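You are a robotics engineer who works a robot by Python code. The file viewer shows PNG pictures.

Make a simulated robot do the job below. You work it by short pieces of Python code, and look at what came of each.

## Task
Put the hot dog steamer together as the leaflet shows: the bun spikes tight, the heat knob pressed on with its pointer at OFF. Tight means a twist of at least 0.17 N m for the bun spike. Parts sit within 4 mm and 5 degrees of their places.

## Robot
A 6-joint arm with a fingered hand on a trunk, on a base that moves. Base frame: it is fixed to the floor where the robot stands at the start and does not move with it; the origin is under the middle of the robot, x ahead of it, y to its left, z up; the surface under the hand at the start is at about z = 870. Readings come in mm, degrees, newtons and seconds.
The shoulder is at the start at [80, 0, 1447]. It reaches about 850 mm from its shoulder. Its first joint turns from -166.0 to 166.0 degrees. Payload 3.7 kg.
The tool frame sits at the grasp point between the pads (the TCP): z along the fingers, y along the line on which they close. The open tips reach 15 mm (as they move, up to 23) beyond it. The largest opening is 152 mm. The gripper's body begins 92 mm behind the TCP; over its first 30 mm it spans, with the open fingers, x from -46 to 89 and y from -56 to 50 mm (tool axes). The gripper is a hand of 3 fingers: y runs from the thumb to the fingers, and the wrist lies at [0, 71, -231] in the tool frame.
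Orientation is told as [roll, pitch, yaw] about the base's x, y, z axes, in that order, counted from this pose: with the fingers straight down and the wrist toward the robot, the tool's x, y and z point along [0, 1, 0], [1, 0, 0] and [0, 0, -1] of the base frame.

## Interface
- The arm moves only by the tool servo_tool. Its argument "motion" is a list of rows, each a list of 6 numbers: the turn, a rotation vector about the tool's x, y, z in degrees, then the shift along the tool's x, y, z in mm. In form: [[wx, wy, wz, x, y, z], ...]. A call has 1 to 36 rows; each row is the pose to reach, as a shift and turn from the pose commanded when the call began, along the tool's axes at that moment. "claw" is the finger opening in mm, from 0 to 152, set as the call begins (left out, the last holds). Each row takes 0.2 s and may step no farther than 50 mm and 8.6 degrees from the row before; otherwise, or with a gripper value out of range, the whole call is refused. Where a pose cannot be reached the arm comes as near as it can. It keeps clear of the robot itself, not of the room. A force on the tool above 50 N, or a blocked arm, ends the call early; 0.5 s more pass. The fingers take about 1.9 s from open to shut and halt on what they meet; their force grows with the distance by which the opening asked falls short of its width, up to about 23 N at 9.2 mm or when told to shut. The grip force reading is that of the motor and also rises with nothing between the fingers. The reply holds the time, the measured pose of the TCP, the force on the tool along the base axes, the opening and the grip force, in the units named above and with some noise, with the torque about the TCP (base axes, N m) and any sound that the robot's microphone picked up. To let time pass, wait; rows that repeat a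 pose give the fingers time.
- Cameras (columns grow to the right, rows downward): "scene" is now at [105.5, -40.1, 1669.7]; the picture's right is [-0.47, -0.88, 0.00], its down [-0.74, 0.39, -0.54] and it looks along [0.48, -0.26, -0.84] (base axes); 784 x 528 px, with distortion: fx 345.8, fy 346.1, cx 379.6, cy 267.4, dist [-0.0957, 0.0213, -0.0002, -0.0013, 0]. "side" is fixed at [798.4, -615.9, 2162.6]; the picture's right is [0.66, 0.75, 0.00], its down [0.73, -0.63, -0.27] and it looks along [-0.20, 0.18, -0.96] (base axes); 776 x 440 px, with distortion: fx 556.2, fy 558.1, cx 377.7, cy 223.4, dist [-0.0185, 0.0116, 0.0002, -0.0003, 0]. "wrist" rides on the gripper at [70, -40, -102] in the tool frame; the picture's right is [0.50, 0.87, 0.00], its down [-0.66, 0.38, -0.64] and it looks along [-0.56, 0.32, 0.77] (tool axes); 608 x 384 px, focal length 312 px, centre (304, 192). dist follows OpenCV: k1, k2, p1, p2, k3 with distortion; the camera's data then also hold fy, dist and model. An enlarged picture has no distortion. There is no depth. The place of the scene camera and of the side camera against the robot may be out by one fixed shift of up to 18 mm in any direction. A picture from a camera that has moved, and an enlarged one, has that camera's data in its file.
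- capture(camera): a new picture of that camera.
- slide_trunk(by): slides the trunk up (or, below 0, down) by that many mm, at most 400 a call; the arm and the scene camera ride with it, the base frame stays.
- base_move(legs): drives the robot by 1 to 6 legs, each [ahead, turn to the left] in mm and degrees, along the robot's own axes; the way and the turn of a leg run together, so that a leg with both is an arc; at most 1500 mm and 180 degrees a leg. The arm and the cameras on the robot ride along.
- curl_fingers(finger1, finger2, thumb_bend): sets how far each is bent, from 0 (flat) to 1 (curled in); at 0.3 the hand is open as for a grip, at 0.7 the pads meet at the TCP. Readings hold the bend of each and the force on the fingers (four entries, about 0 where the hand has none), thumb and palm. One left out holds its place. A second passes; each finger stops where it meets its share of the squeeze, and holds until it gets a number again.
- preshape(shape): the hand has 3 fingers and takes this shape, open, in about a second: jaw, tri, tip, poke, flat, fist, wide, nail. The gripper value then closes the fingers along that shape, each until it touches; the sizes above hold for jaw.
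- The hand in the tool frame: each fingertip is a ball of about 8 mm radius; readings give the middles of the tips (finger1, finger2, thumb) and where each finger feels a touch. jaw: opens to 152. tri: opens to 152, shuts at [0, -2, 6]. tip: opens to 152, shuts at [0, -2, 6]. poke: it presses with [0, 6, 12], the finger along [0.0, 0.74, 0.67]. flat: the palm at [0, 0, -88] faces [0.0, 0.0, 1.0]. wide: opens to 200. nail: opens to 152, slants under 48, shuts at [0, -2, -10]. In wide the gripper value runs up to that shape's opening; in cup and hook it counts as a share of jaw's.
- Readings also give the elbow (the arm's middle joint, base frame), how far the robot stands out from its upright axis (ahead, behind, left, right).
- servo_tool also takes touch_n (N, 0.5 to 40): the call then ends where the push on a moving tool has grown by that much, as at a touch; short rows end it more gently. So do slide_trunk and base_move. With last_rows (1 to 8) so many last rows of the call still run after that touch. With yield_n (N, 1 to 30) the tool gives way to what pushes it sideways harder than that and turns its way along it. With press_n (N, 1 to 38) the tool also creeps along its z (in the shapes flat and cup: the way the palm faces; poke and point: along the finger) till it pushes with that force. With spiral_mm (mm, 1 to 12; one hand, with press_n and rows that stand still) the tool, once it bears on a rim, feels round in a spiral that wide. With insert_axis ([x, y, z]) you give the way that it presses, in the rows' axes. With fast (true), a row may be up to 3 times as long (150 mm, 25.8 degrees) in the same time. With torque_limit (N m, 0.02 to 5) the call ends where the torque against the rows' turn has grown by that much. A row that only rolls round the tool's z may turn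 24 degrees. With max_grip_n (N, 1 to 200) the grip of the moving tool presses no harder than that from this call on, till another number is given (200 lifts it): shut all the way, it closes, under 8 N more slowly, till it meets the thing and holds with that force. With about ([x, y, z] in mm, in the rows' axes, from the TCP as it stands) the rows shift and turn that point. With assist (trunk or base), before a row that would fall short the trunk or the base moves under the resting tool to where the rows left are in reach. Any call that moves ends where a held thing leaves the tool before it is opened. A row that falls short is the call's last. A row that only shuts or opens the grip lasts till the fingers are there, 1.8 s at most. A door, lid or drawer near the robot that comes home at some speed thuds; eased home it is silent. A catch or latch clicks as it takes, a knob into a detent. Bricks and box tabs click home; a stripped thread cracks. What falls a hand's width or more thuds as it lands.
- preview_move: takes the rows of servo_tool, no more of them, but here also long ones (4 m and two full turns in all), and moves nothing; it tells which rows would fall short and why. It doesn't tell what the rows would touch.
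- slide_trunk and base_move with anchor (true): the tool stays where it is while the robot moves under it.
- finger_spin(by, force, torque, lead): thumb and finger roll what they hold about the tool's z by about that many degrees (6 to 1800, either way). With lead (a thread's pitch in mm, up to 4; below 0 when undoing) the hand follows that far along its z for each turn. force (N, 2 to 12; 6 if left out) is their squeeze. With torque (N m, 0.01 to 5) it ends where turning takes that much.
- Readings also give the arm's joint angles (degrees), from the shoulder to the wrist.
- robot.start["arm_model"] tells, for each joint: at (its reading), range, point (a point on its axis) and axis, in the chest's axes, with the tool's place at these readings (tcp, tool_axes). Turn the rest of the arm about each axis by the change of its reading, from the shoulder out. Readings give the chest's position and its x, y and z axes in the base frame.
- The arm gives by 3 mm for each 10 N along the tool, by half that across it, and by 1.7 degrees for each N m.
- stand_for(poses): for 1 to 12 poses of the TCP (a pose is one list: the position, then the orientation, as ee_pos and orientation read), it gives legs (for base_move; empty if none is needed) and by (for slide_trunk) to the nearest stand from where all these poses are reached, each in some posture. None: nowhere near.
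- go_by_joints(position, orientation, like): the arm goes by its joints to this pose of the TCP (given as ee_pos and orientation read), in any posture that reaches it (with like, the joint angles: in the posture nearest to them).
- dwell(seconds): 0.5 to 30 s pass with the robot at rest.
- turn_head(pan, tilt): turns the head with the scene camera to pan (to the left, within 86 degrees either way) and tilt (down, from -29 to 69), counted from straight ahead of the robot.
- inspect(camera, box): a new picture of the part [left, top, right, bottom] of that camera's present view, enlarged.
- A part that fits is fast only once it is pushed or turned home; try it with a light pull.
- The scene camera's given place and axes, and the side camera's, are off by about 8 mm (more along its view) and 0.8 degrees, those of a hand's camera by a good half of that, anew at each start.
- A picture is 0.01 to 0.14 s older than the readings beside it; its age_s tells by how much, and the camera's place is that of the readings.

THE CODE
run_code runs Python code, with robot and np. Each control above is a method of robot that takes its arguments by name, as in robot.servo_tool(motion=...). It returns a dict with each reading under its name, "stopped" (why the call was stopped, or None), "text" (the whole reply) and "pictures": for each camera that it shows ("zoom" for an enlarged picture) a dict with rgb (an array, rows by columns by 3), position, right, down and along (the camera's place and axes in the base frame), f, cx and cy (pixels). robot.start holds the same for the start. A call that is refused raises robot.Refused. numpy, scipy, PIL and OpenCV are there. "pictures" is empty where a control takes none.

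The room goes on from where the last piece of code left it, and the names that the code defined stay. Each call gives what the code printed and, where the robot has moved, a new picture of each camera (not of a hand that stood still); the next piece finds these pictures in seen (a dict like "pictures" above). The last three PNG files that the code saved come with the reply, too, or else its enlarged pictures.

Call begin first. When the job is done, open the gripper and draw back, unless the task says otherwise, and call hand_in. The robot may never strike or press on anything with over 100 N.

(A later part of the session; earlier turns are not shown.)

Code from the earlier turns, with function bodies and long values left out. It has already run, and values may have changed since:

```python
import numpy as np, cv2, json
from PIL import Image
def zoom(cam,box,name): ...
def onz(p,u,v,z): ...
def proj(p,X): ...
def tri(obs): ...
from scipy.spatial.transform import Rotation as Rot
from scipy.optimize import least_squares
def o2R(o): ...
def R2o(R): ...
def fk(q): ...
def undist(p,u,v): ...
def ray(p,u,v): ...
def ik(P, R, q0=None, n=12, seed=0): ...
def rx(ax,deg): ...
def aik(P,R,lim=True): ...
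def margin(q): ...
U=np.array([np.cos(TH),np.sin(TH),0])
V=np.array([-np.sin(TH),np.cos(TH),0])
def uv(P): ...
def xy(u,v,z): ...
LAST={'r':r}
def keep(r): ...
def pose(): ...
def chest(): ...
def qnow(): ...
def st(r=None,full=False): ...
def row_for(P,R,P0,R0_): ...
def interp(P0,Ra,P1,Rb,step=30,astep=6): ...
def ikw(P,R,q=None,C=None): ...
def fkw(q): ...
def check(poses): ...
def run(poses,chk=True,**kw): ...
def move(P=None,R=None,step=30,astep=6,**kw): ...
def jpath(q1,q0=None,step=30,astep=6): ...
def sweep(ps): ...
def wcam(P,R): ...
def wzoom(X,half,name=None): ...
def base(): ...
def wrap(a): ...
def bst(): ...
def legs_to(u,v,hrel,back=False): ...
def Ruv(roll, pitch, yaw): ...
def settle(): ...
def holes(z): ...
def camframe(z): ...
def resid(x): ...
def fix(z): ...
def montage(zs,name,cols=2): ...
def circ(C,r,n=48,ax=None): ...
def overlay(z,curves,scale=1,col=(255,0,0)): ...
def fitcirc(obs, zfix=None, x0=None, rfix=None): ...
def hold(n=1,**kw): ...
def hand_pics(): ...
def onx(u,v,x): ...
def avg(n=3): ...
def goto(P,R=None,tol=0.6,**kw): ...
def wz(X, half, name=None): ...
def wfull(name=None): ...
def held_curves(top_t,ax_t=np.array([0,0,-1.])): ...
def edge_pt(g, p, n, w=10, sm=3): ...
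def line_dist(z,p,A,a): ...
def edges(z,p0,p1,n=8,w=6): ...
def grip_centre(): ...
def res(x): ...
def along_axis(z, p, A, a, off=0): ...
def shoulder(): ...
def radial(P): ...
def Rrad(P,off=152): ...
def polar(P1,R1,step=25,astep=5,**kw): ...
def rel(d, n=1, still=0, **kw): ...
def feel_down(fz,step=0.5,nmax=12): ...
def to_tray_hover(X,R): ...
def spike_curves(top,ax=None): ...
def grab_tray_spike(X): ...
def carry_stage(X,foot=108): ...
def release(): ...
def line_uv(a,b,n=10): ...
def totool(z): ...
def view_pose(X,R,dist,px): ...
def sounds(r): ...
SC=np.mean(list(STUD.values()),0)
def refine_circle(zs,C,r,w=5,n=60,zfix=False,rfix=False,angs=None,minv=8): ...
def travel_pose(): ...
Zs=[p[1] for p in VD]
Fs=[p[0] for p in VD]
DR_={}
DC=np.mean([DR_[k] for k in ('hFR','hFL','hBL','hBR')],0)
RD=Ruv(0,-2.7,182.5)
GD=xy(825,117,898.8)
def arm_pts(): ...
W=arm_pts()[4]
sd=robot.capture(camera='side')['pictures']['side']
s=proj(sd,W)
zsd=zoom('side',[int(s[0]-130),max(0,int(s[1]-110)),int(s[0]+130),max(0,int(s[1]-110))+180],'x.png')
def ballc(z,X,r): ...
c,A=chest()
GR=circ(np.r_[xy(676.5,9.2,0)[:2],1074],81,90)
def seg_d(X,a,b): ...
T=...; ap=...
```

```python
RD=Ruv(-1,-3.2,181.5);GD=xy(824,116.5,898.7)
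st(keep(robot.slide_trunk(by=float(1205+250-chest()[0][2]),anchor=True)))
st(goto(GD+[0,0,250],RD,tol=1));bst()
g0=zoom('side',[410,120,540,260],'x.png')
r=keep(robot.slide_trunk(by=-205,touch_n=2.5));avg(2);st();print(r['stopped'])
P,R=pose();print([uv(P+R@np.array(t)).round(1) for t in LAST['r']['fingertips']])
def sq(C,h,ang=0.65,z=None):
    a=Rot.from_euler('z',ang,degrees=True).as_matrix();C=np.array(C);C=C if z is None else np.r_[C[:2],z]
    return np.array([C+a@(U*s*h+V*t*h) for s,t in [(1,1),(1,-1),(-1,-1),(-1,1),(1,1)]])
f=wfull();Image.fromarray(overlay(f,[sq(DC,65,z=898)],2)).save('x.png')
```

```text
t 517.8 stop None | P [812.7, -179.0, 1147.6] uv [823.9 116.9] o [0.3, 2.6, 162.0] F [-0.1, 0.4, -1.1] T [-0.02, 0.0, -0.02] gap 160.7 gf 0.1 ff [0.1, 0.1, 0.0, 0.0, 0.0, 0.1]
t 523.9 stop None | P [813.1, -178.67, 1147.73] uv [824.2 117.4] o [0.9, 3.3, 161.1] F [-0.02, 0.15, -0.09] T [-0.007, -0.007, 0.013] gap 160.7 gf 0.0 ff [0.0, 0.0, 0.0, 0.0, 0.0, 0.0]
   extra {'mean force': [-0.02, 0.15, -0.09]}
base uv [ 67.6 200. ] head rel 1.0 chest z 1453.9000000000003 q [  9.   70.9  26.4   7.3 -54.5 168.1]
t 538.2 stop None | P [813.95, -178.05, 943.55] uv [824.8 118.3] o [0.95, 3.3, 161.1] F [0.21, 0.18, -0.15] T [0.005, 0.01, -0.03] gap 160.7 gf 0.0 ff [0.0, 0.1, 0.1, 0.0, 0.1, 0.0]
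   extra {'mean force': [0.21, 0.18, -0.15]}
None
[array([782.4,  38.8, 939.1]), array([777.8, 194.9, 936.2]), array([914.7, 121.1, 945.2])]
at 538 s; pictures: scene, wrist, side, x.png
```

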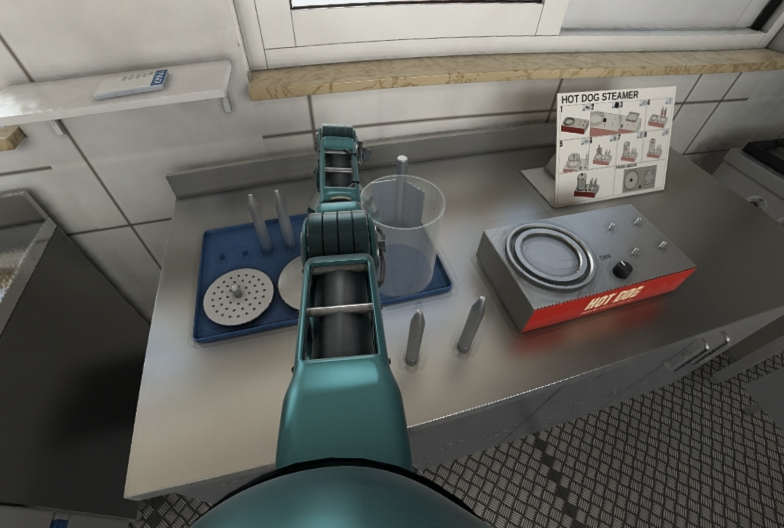

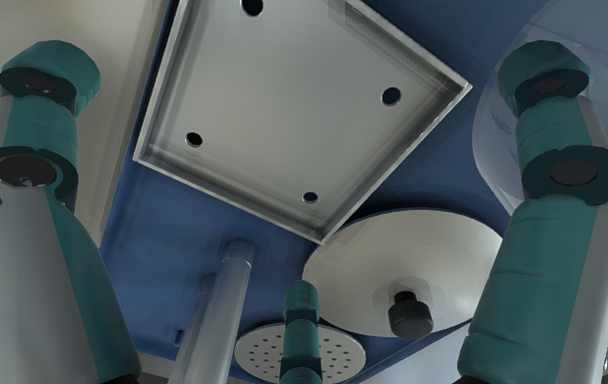

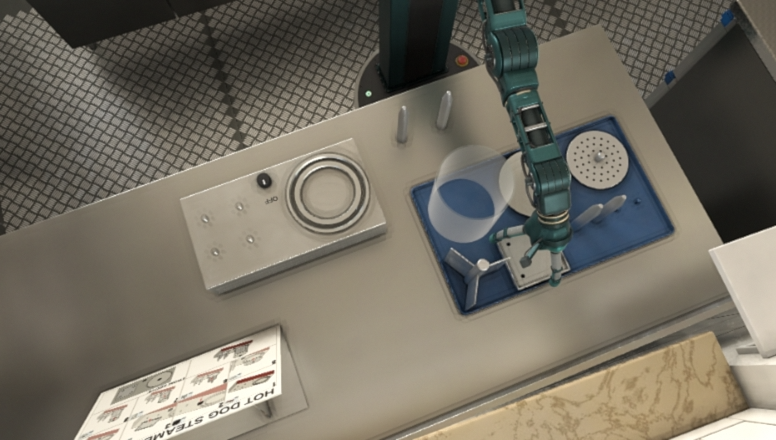

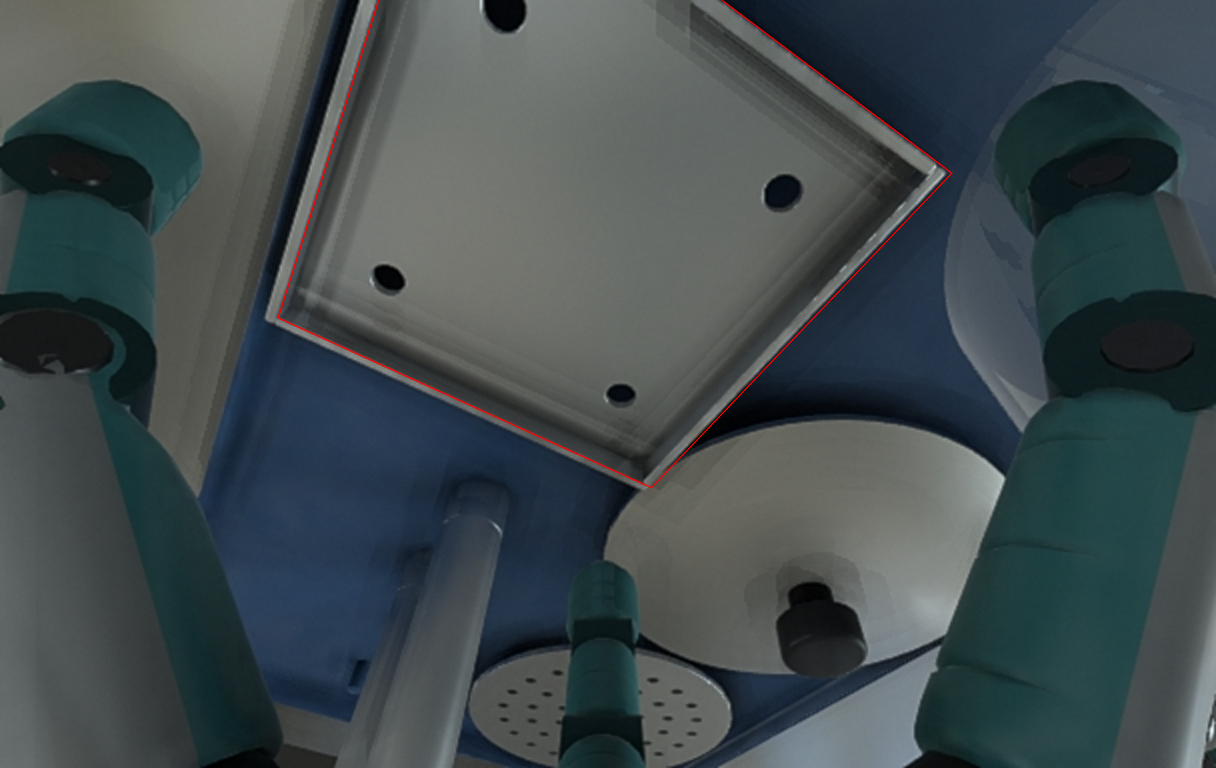

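```python
C,r_,e=fitcirc([(f,[(p[0]/2,p[1]/2) for p in [(604,550),(640,480),(830,420),(990,468),(700,660),(930,648)]]),(Fs[0],[(366,120),(400,165),(440,170),(400,55)])],x0=885);print('lid',uv(C),r_,e);LID=C;LIDr=r_
for k,p in {'hFR':(783,192),'hFL':(621,394),'hBL':(388,278)}.items(): print(k,uv(onz(f,p[0]/2,p[1]/2,890)),uv(DR_[k]))
P,R=pose();print(ikw(P+2.5*U,R))
rel(2.5*U,still=1);hold(4,claw=160);avg(2)
r=keep(robot.slide_trunk(by=-30,touch_n=2));avg(2);st();print(r['stopped'])
P,R=pose();print([uv(P+R@np.array(t)).round(1) for t in LAST['r']['fingertips']])
if not r['stopped']:
    r=keep(robot.slide_trunk(by=float(898.5-pose()[0][2]),touch_n=2));avg(2);st();print(r['stopped'])
    P,R=pose();print([uv(P+R@np.array(t)).round(1) for t in LAST['r']['fingertips']])
```

```text
lid [678.04 195.64 886.71] 84.66321304289434 4.368392600949505
hFR [796.74  76.77 890.  ] [794.6   76.22 889.37]
hFL [796.04 156.23 890.  ] [793.31 155.16 890.48]
hBL [875.63 157.14 890.  ] [872.81 156.21 890.22]
[  8.84  73.5   19.87   7.42 -50.59 167.77]
t 544.5 stop None | P [814.15, -179.45, 912.55] uv [825.4 117. ] o [0.9, 3.3, 161.1] F [0.13, -0.03, 0.09] T [-0.01, -0.015, 0.0] gap 160.3 gf 0.2 ff [0.1, 0.0, 0.0, 0.0, 0.0, 0.1]
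   extra {'mean force': [0.13, -0.03, 0.09]}
None
[array([783.4,  39. , 907.2]), array([779.8, 192.5, 905.3]), array([913.4, 119.3, 913.5])]
t 547.1 stop None | P [815.4, -178.9, 898.15] uv [826.4 118. ] o [0.9, 3.3, 161.1] F [0.31, 0.15, 0.06] T [-0.01, -0.015, 0.01] gap 160.3 gf 0.1 ff [0.0, 0.0, 0.0, 0.1, 0.0, 0.0]
   extra {'mean force': [0.31, 0.15, 0.06]}
None
[array([784.4,  39.9, 892.8]), array([780.7, 193.5, 890.9]), array([914.4, 120.3, 899.1])]
at 547 s; pictures: scene, wrist, side
```

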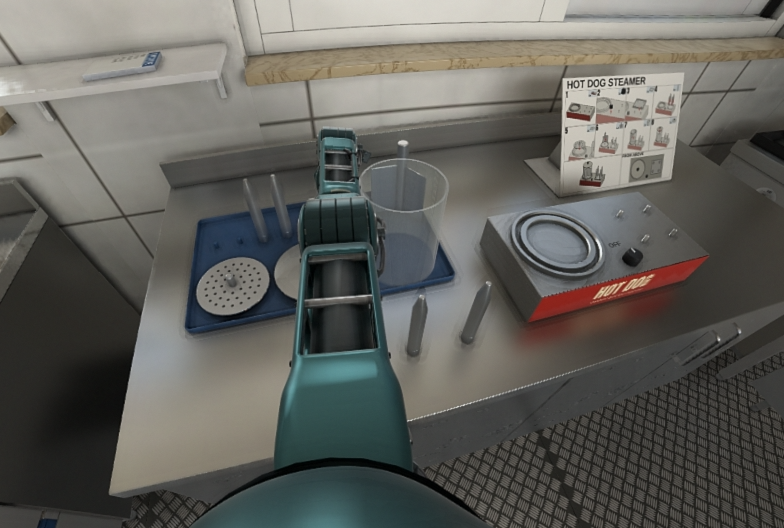

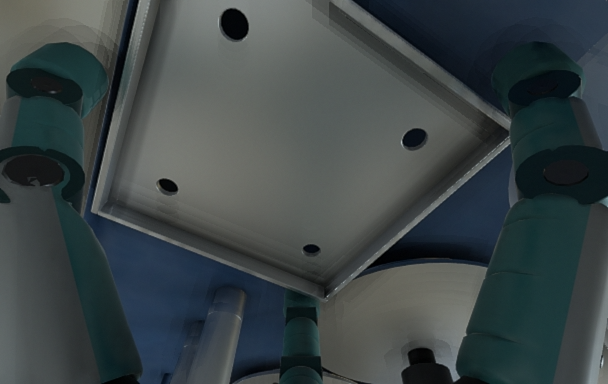

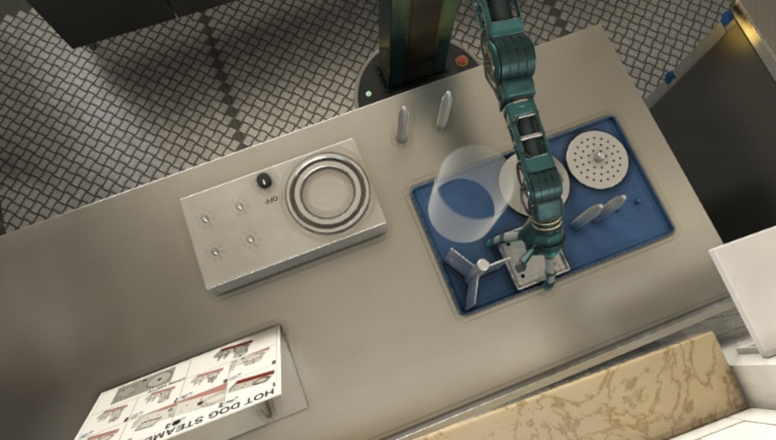

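```python
def touches():
    P,R=pose();return [None if t is None else uv(P+R@np.array(t)).round(1) for t in LAST['r'].get('touch',[])]
keep(robot.slide_trunk(by=-0.8,touch_n=2))
hold(6,claw=0,max_grip_n=5);avg(2);st();print(touches(),LAST['r']['fingertips'])
f1=wfull()
hold(6,claw=0,max_grip_n=11);avg(2);st();print(touches())
f2=wfull()
r=keep(robot.slide_trunk(by=5,touch_n=8));avg(2);st();print(touches())
f3=wfull()
montage([f1,f2,f3],'a.png')
```

```text
t 550.6 stop None | P [815.1, -179.0, 897.85] uv [826.2 117.8] o [1.3, 3.2, 161.0] F [0.54, -0.38, 1.34] T [0.035, -0.185, -0.055] gap 151.5 gf 5.6 ff [6.4, 6.0, 0.1, 0.0, 3.2, 0.1]
   extra {'mean force': [0.54, -0.38, 1.34], 'touch': [[64.4, 40.5, -0.9], [-66.6, 42.1, -4.4], [0.9, -74.5, 2.6]]}
[array([787.3,  52.4, 897.9]), array([782.2, 183.3, 898.4]), array([900.7, 118.8, 899.4])] [[71.0, 41.7, 5.4], [-73.6, 43.2, 5.1], [-1.0, -82.4, 6.6]]
t 553.3 stop None | P [815.0, -179.0, 898.0] uv [826.1 117.8] o [1.25, 3.2, 161.0] F [0.6, -0.67, 1.54] T [0.025, -0.13, -0.045] gap 150.6 gf 10.9 ff [12.2, 11.3, 0.0, 0.1, 7.5, 0.1]
   extra {'mean force': [0.6, -0.67, 1.54], 'touch': [[65.3, 40.3, -0.3], [-67.2, 42.3, -3.5], [-0.1, -75.2, 2.0]]}
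[array([787.5,  51.4, 897.5]), array([782. , 183.9, 897.7]), array([901.2, 119.8, 900.2])]
t 555.4 stop None | P [814.15, -179.9, 901.45] uv [825.6 116.6] o [1.1, 3.0, 161.1] F [0.08, -0.28, -1.78] T [0.01, 0.01, 0.005] gap 150.2 gf 11.2 ff [12.1, 11.5, 0.0, 0.0, 7.2, 0.0]
   extra {'mean force': [0.08, -0.28, -1.78], 'touch': [[65.2, 40.4, 0.4], [-66.4, 41.4, -4.1], [0.6, -74.6, 1.6]]}
[array([787. ,  50.3, 900.2]), array([782.3, 181.9, 902.1]), array([900.2, 118.1, 903.8])]
at 555 s; pictures: scene, wrist, side, a.png
```

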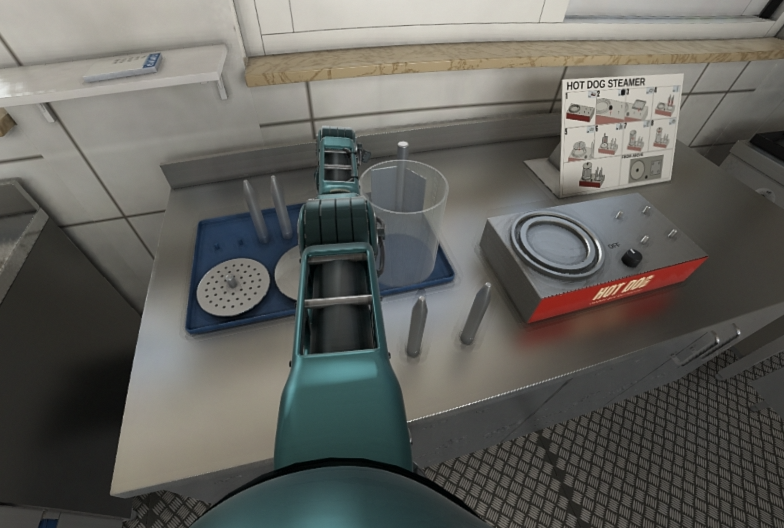

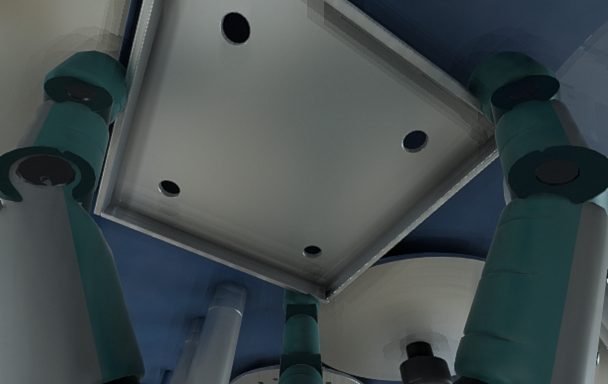

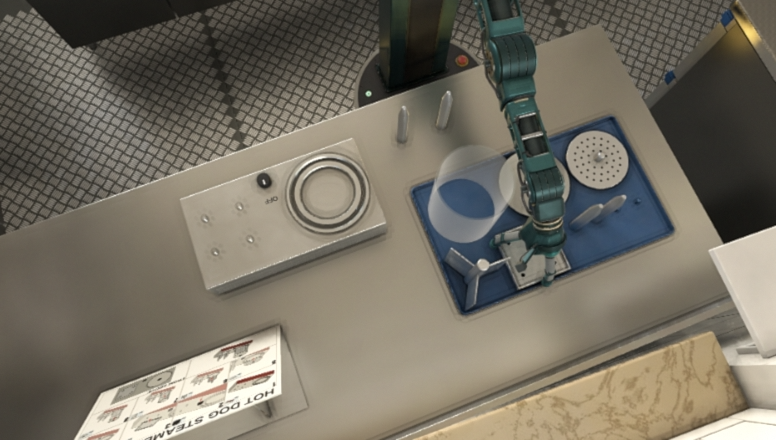

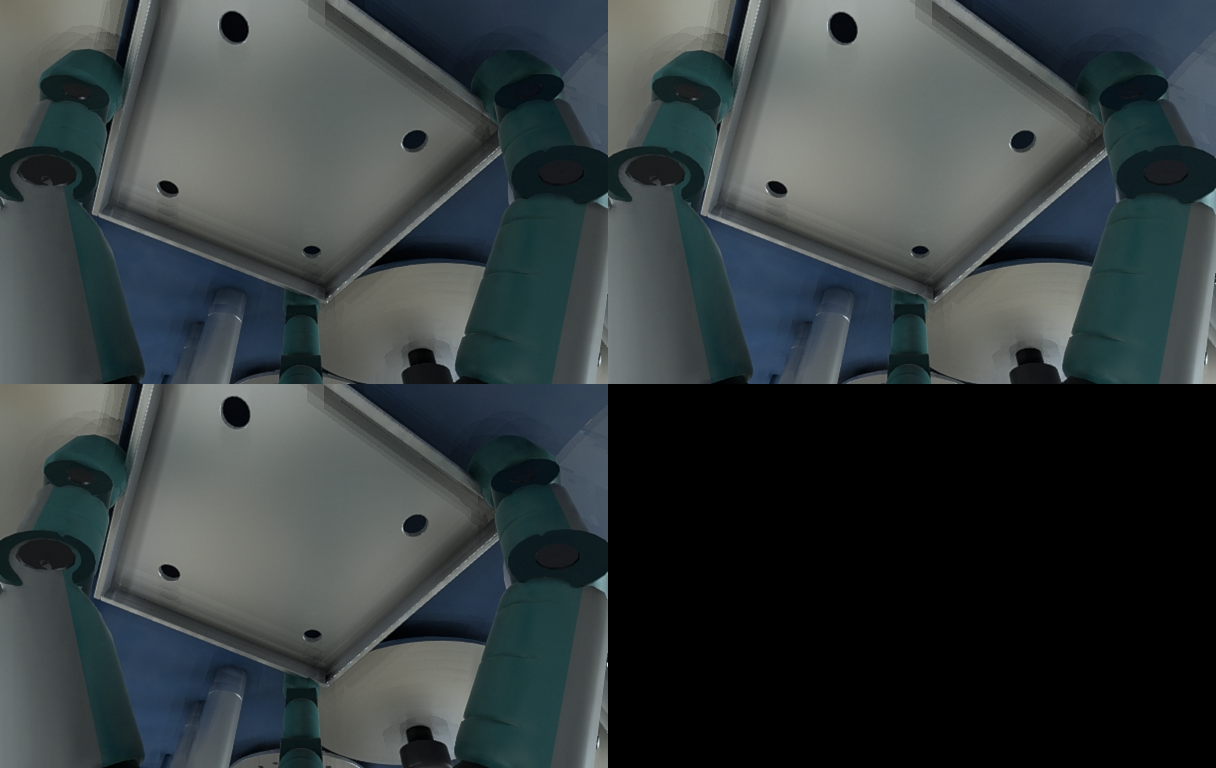

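```python
def drip_holes(f,guess):
    g=cv2.cvtColor(f['rgb'],cv2.COLOR_RGB2GRAY).astype(float);out=[]
    for p in guess:
        x0,y0=int(p[0])-22,max(0,int(p[1])-22);s=g[y0:y0+44,x0:x0+44];bg=np.median(s)
        m=(np.abs(s-bg)>0.45*np.abs(s-bg).max()).astype(np.uint8);m=cv2.morphologyEx(m,cv2.MORPH_OPEN,np.ones((3,3)))
        n,l,st_,c=cv2.connectedComponentsWithStats(m);i=1+np.argmin(np.linalg.norm(c[1:]+[x0,y0]-p,axis=1));out.append(c[i]+[x0+.5,y0+.5])
    return np.array(out)
HG=[(236,28),(415,141),(313,250),(170,188)]
print(drip_holes(f3,HG).ravel())
r=keep(robot.slide_trunk(by=20,touch_n=4));avg(2);st();print(drip_holes(wfull(),HG).ravel())
keep(robot.dwell(seconds=4));print(drip_holes(wfull(),HG).ravel())
```

```text
[236.17  28.07 415.53 141.24 312.85 250.25 170.03 188.61]
t 558.5 stop None | P [815.6, -180.25, 922.35] uv [827.1 116.8] o [1.1, 3.0, 161.1] F [0.0, -0.4, -1.82] T [0.02, 0.01, 0.005] gap 150.6 gf 11.5 ff [11.7, 11.2, 0.0, 0.0, 7.2, 0.1]
   extra {'mean force': [0.0, -0.4, -1.82], 'touch': [[65.1, 40.7, 1.8], [-66.9, 42.1, -3.8], [0.2, -74.6, 2.7]]}
[236.56  27.78 415.48 141.22 312.72 251.43 170.05 188.33]
[236.94  27.47 415.09 140.83 312.64 251.23 170.89 188.  ]
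at 562 s; pictures: scene, wrist, side
```

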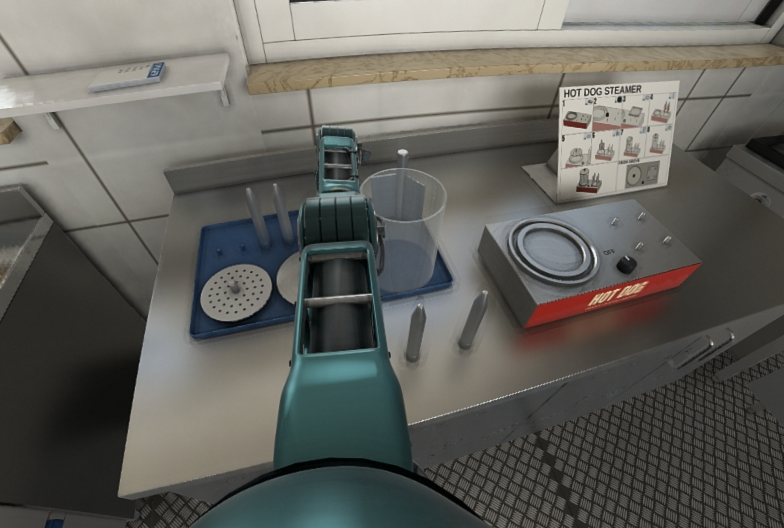

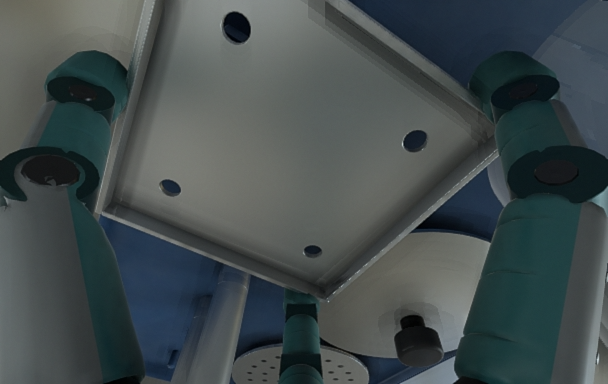

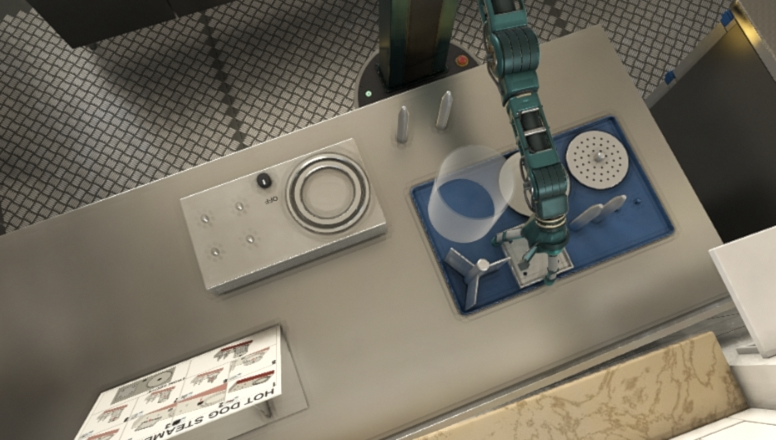

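```python
r=keep(robot.slide_trunk(by=float(1470-chest()[0][2]),touch_n=4));st(r);assert not r['stopped']
print(drip_holes(wfull(),HG).ravel())
P,R=pose();RDH=R.copy()
T=xy(700,150,1165);Rt=Rot.from_euler('z',15,degrees=True).as_matrix()@R
st(move(T,Rt,step=15,astep=3));f=wfull();print(drip_holes(f,HG).ravel())
Image.fromarray(f['rgb']).save('a.png')
```

```text
t 577.9 stop None | P [814.0, -179.6, 1155.0] uv [825.3 116.8] o [1.1, 3.0, 161.1] F [0.5, 0.5, -2.8] T [-0.03, 0.03, 0.01] gap 148.4 gf 11.1 ff [11.6, 11.8, 0.0, 0.0, 6.4, 0.1]
   extra {'touch': [[65.3, 39.9, 2.4], [-66.7, 41.9, -3.9], [-0.1, -74.7, 2.8]]}
Traceback (most recent call last):
  File "code73", line 3, in <module>
    print(drip_holes(wfull(),HG).ravel())
          ~~~~~~~~~~^^^^^^^^^^^^
  File "code72", line 7, in drip_holes
    n,l,st_,c=cv2.connectedComponentsWithStats(m);i=1+np.argmin(np.linalg.norm(c[1:]+[x0,y0]-p,axis=1));out.append(c[i]+[x0+.5,y0+.5])
                                                      ~~~~~~~~~^^^^^^^^^^^^^^^^^^^^^^^^^^^^^^^^^^^^^^^^
ValueError: attempt to get argmin of an empty sequence
at 578 s; pictures: scene, wrist, side
```

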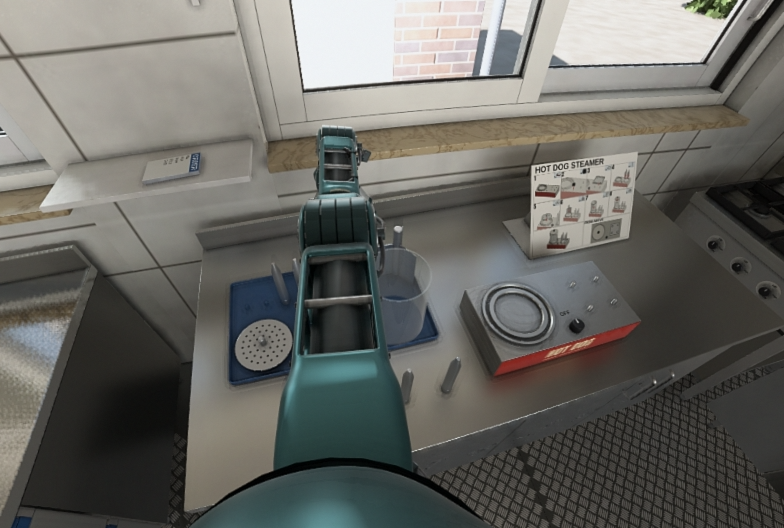

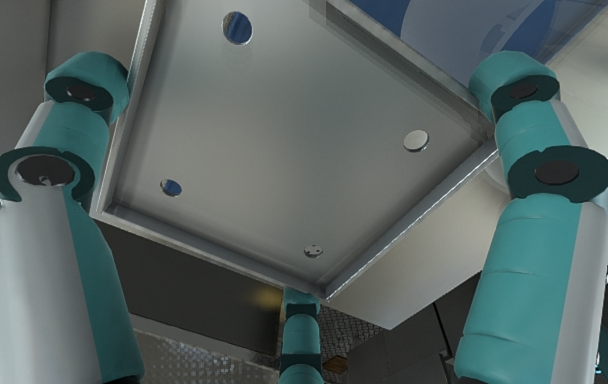

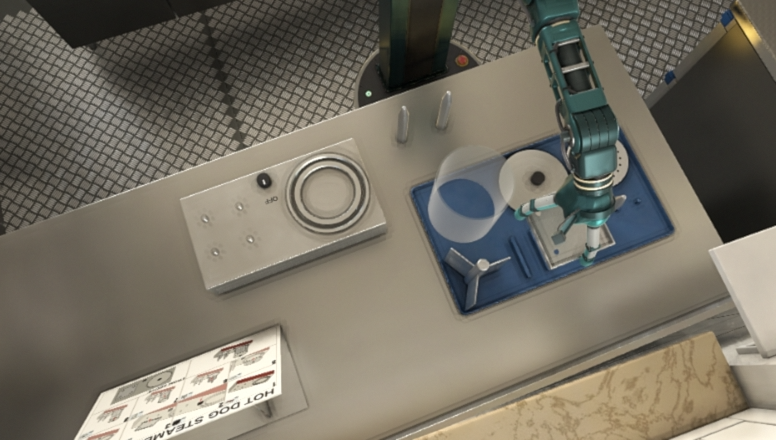

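```python
P,R=pose();RDH=R.copy()
T=xy(700,170,1165);Rt=Rot.from_euler('z',20,degrees=True).as_matrix()@R
st(move(T,Rt,step=15,astep=3));f1=wfull()
L=legs_to(-10,-270,0);print(L)
st(keep(robot.base_move(legs=L)));bst();f2=wfull()
T=np.r_[SC[:2],1100]-9*U
st(polar(T,RDH,step=18,astep=3))
st(move(np.r_[T[:2],1025],RDH,step=12));avg(2);st()
f3=wfull();montage([f1,f2,f3],'a.png')
```

```text
t 580.5 stop None | P [714.3, -85.6, 1164.5] uv [699. 170.] o [1.3, 2.8, -179.3] F [0.4, -0.3, -1.8] T [0.01, 0.0, 0.02] gap 148.4 gf 11.0 ff [11.5, 11.8, 0.0, 0.1, 6.1, 0.1]
   extra {'touch': [[65.4, 40.1, 1.5], [-66.9, 42.4, -3.7], [0.7, -74.1, 3.1]], "joints allow a turn about the tool's z of": [10.0, -60.0]}
[[0.0, -100.42298426463174], [476.2317179696635, 0.0], [0.0, 99.41069272999329]]
t 592.3 stop None | P [476.7, -512.1, 1165.4] uv [ 625.9 -312.7] o [1.3, 2.7, -179.5] F [0.1, -0.1, -2.2] T [0.02, -0.01, 0.02] gap 147.9 gf 10.9 ff [12.3, 12.4, 0.1, 0.1, 6.0, 0.0]
   extra {'touch': [[64.7, 40.3, 4.6], [-67.1, 42.0, -3.0], [-0.3, -75.1, 3.8]]}
base uv [  -7.7 -271.9] head rel 0.3 chest z 1468.9 q [  8.   43.2  88.6  18.2 -92.2 158.2]
t 595.4 stop None | P [335.4, -674.5, 1098.0] uv [ 550.4 -514.3] o [0.9, 2.9, 161.3] F [-0.7, -0.5, -1.8] T [0.01, 0.0, 0.01] gap 148.6 gf 10.7 ff [12.1, 12.4, 0.0, 0.0, 5.3, 0.0]
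   extra {'touch': [[65.1, 40.2, 4.1], [-66.7, 42.0, -3.1], [0.2, -75.6, 4.3]], "joints allow a turn about the tool's z of": [20.0, -70.0]}
t 597.3 stop None | P [338.7, -676.1, 1025.7] uv [ 554.  -514.7] o [1.0, 3.1, 161.2] F [0.3, 0.2, -1.8] T [0.01, 0.02, -0.01] gap 149.2 gf 11.3 ff [11.8, 12.1, 0.0, 0.0, 5.3, 0.0]
   extra {'touch': [[65.1, 40.7, 4.8], [-66.6, 41.5, -2.2], [0.1, -75.1, 3.8]], "joints allow a turn about the tool's z of": [20.0, -100.0]}
t 598.3 stop None | P [338.6, -675.95, 1025.9] uv [ 553.9 -514.6] o [1.0, 3.1, 161.2] F [-0.01, -0.1, -1.86] T [-0.005, 0.025, 0.015] gap 149.1 gf 11.2 ff [12.4, 12.6, 0.0, 0.1, 5.5, 0.1]
   extra {'mean force': [-0.01, -0.1, -1.86], 'touch': [[65.3, 40.5, 5.4], [-66.7, 42.5, -2.1], [-0.4, -74.6, 3.9]]}
at 598 s; pictures: scene, wrist, side, a.png
```

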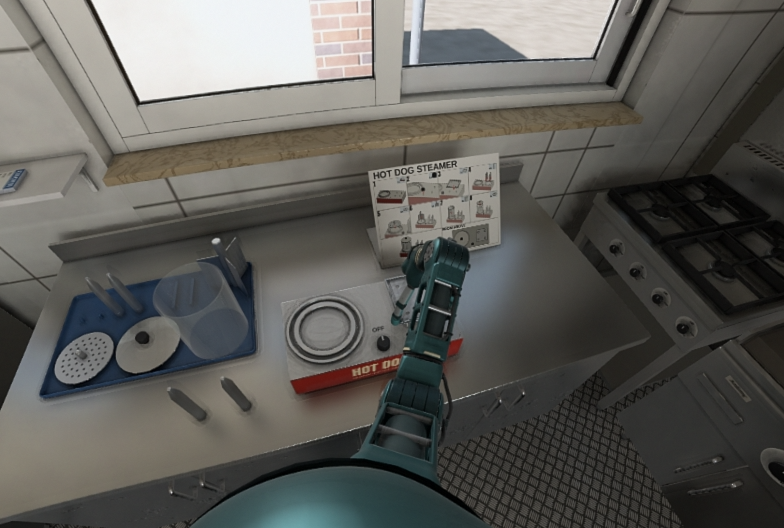

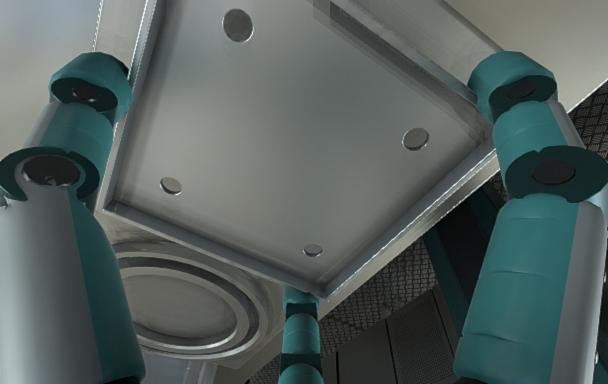

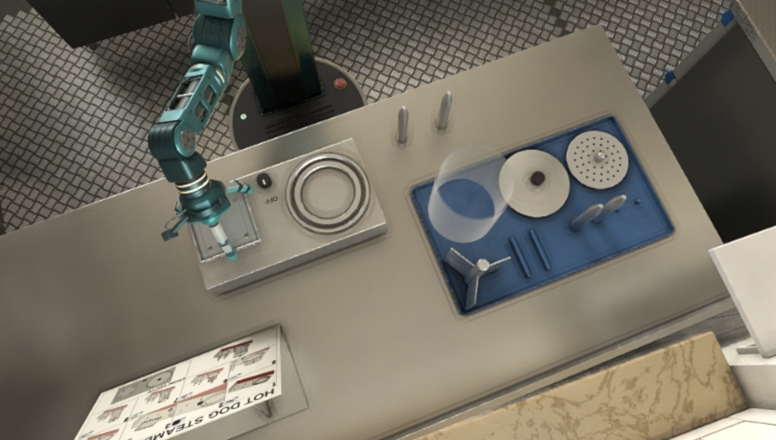

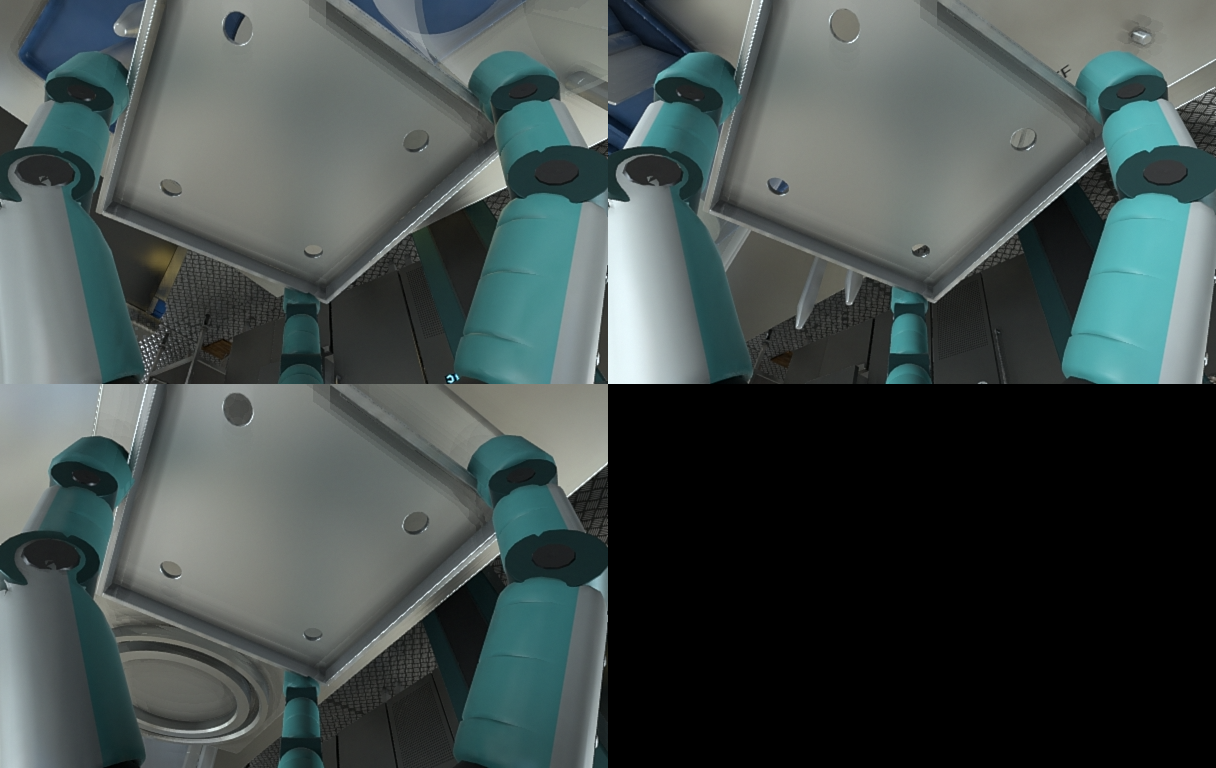

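```python
def wbox(p,h):
    x0=int(round(p[0]-h*608/384));y0=max(0,int(round(p[1]-h)))
    z=dict(robot.inspect(camera='wrist',box=[x0,y0,x0+int(2*h*608/384),y0+2*h])['pictures']['zoom']);P,R=pose();c=wcam(P,R)
    for k in ('position','right','down','along'): z[k]=c[k]
    z['P'],z['R']=P,R
    return fix(z)
HG=[(238,26),(415,139),(313,250),(171,186)]
ZH=[wbox(p,32) for p in HG]
montage(ZH,'a.png')
```

```text
at 598 s; pictures: a.png
```

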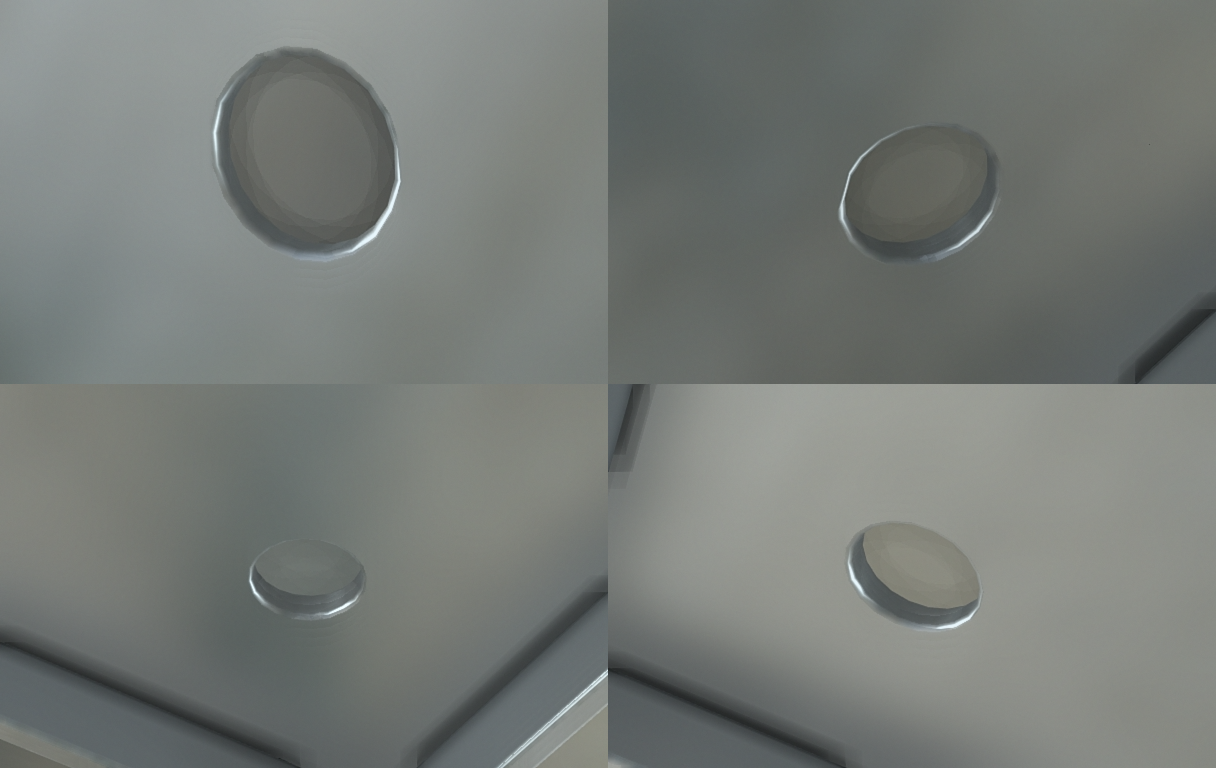

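```python
px=[(307,154),(919.5-608,193.5),(308,579.5-384),(914-608,576-384)]
M=np.array([[40,-40,0],[-40,-40,0],[-40,40,0],[40,40,0.]])
RUV=np.array([U,V,[0,0,1]]).T
def res(x):
    Rm=RUV@Rot.from_rotvec(x[3:]).as_matrix()
    return np.concatenate([(proj(z,x[:3]+Rm@m)-p)/(z['f']/312) for z,p,m in zip(ZH,px,M)])
P,R=pose();o=least_squares(res,np.r_[P+9*U-[0,0,10],0,0,0]);print(uv(o.x[:3]),np.degrees(o.x[3:]),o.fun)
Rm=RUV@Rot.from_rotvec(o.x[3:]).as_matrix()
DTt=R.T@(o.x[:3]-P);DRt=R.T@Rm;print(DTt)
print('hole dia',np.linalg.norm(onz(ZH[1],846-608,195,o.x[2])-onz(ZH[1],995-608,195,o.x[2])))
Rw=RUV@Rot.from_euler('z',0.6,degrees=True).as_matrix()
Rg=Rw@DRt.T;Tg=np.r_[SC[:2],981.8+3+4]-Rg@DTt
print(uv(Tg),R2o(Rg))
move(Tg+[0,0,12],Rg,step=10,astep=2);avg(1);move(Tg,Rg,step=6);avg(2);st()
P,R=pose();print('err',uv(P+R@DTt-SC))
ZH=[wbox(p,32) for p in HG]
def stud_curves(): return [circ(s,3.4) for s in [SC+Rw@m for m in M]]
montage([overlay(z,stud_curves()) for z in ZH],'a.png')
```

```text
[ 562.22 -515.17 1015.25] [0.42 1.14 0.81] [-0.01  0.07  0.11 -0.1  -0.17  0.03  0.03 -0.01]
[ 0.66 -7.74 11.1 ]
hole dia 10.129163629636656
[ 552.22 -514.32  999.28] [  1.45   4.23 161.01]
t 601.9 stop None | P [337.6, -676.05, 998.75] uv [ 553. -515.] o [1.4, 4.4, 160.8] F [0.12, 0.06, -1.71] T [0.01, 0.035, 0.025] gap 147.5 gf 11.1 ff [12.5, 12.7, 0.0, 0.0, 5.1, 0.1]
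   extra {'mean force': [0.12, 0.06, -1.71], 'touch': [[65.1, 39.6, 4.7], [-67.3, 42.3, -3.1], [0.3, -74.8, 4.0]]}
err [ 0.79 -0.71  6.52]
at 602 s; pictures: scene, wrist, side, a.png
```

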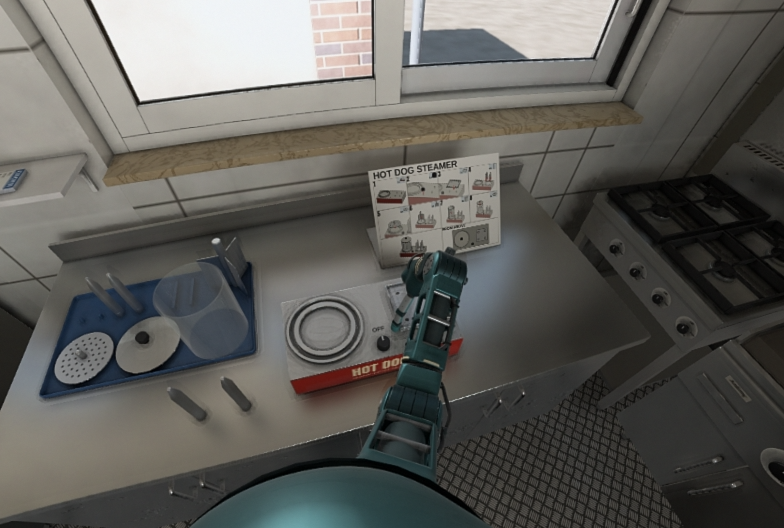

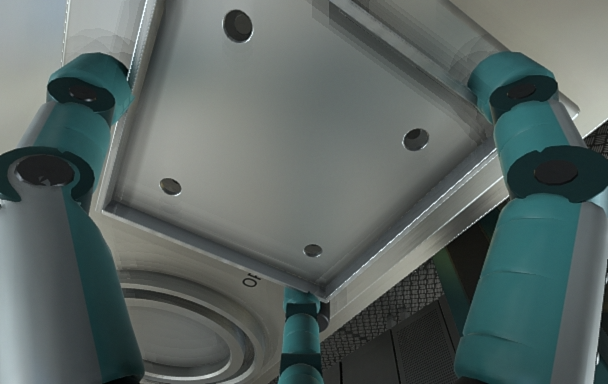

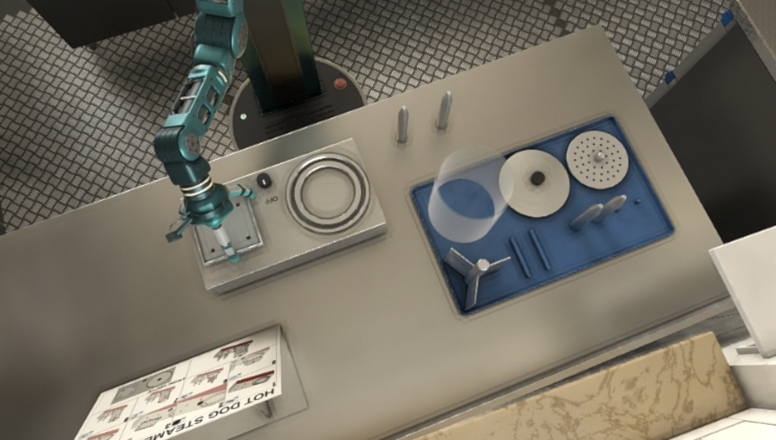

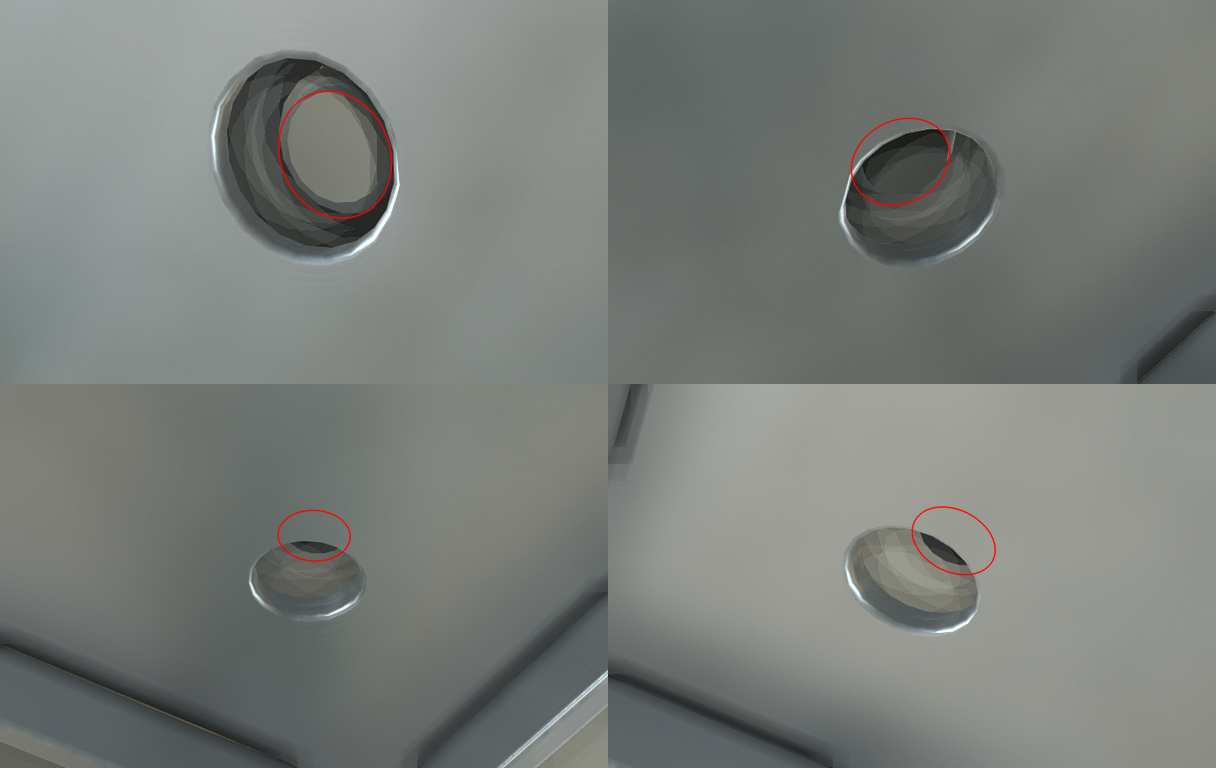

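```python
rel(-0.7*U+0.6*V)
r=keep(robot.slide_trunk(by=-14,touch_n=2.5));avg(1);st();print(r['stopped'])
P,R=pose();print('err',uv(P+R@DTt-SC))
ZH=[wbox(p,32) for p in HG]
montage([overlay(z,stud_curves()) for z in ZH],'a.png')
```

```text
t 604.7 stop None | P [338.6, -674.5, 984.1] uv [ 553.4 -513.2] o [1.4, 4.4, 160.8] F [-0.05, -0.12, -1.46] T [0.0, -0.04, 0.0] gap 147.8 gf 11.2 ff [12.8, 13.2, 0.0, 0.0, 5.3, 0.0]
   extra {'mean force': [-0.05, -0.12, -1.46], 'touch': [[65.2, 40.3, 4.9], [-66.6, 42.7, -2.5], [-0.3, -74.8, 4.2]]}
None
err [ 1.18  1.09 -8.13]
at 605 s; pictures: scene, wrist, side, a.png
```

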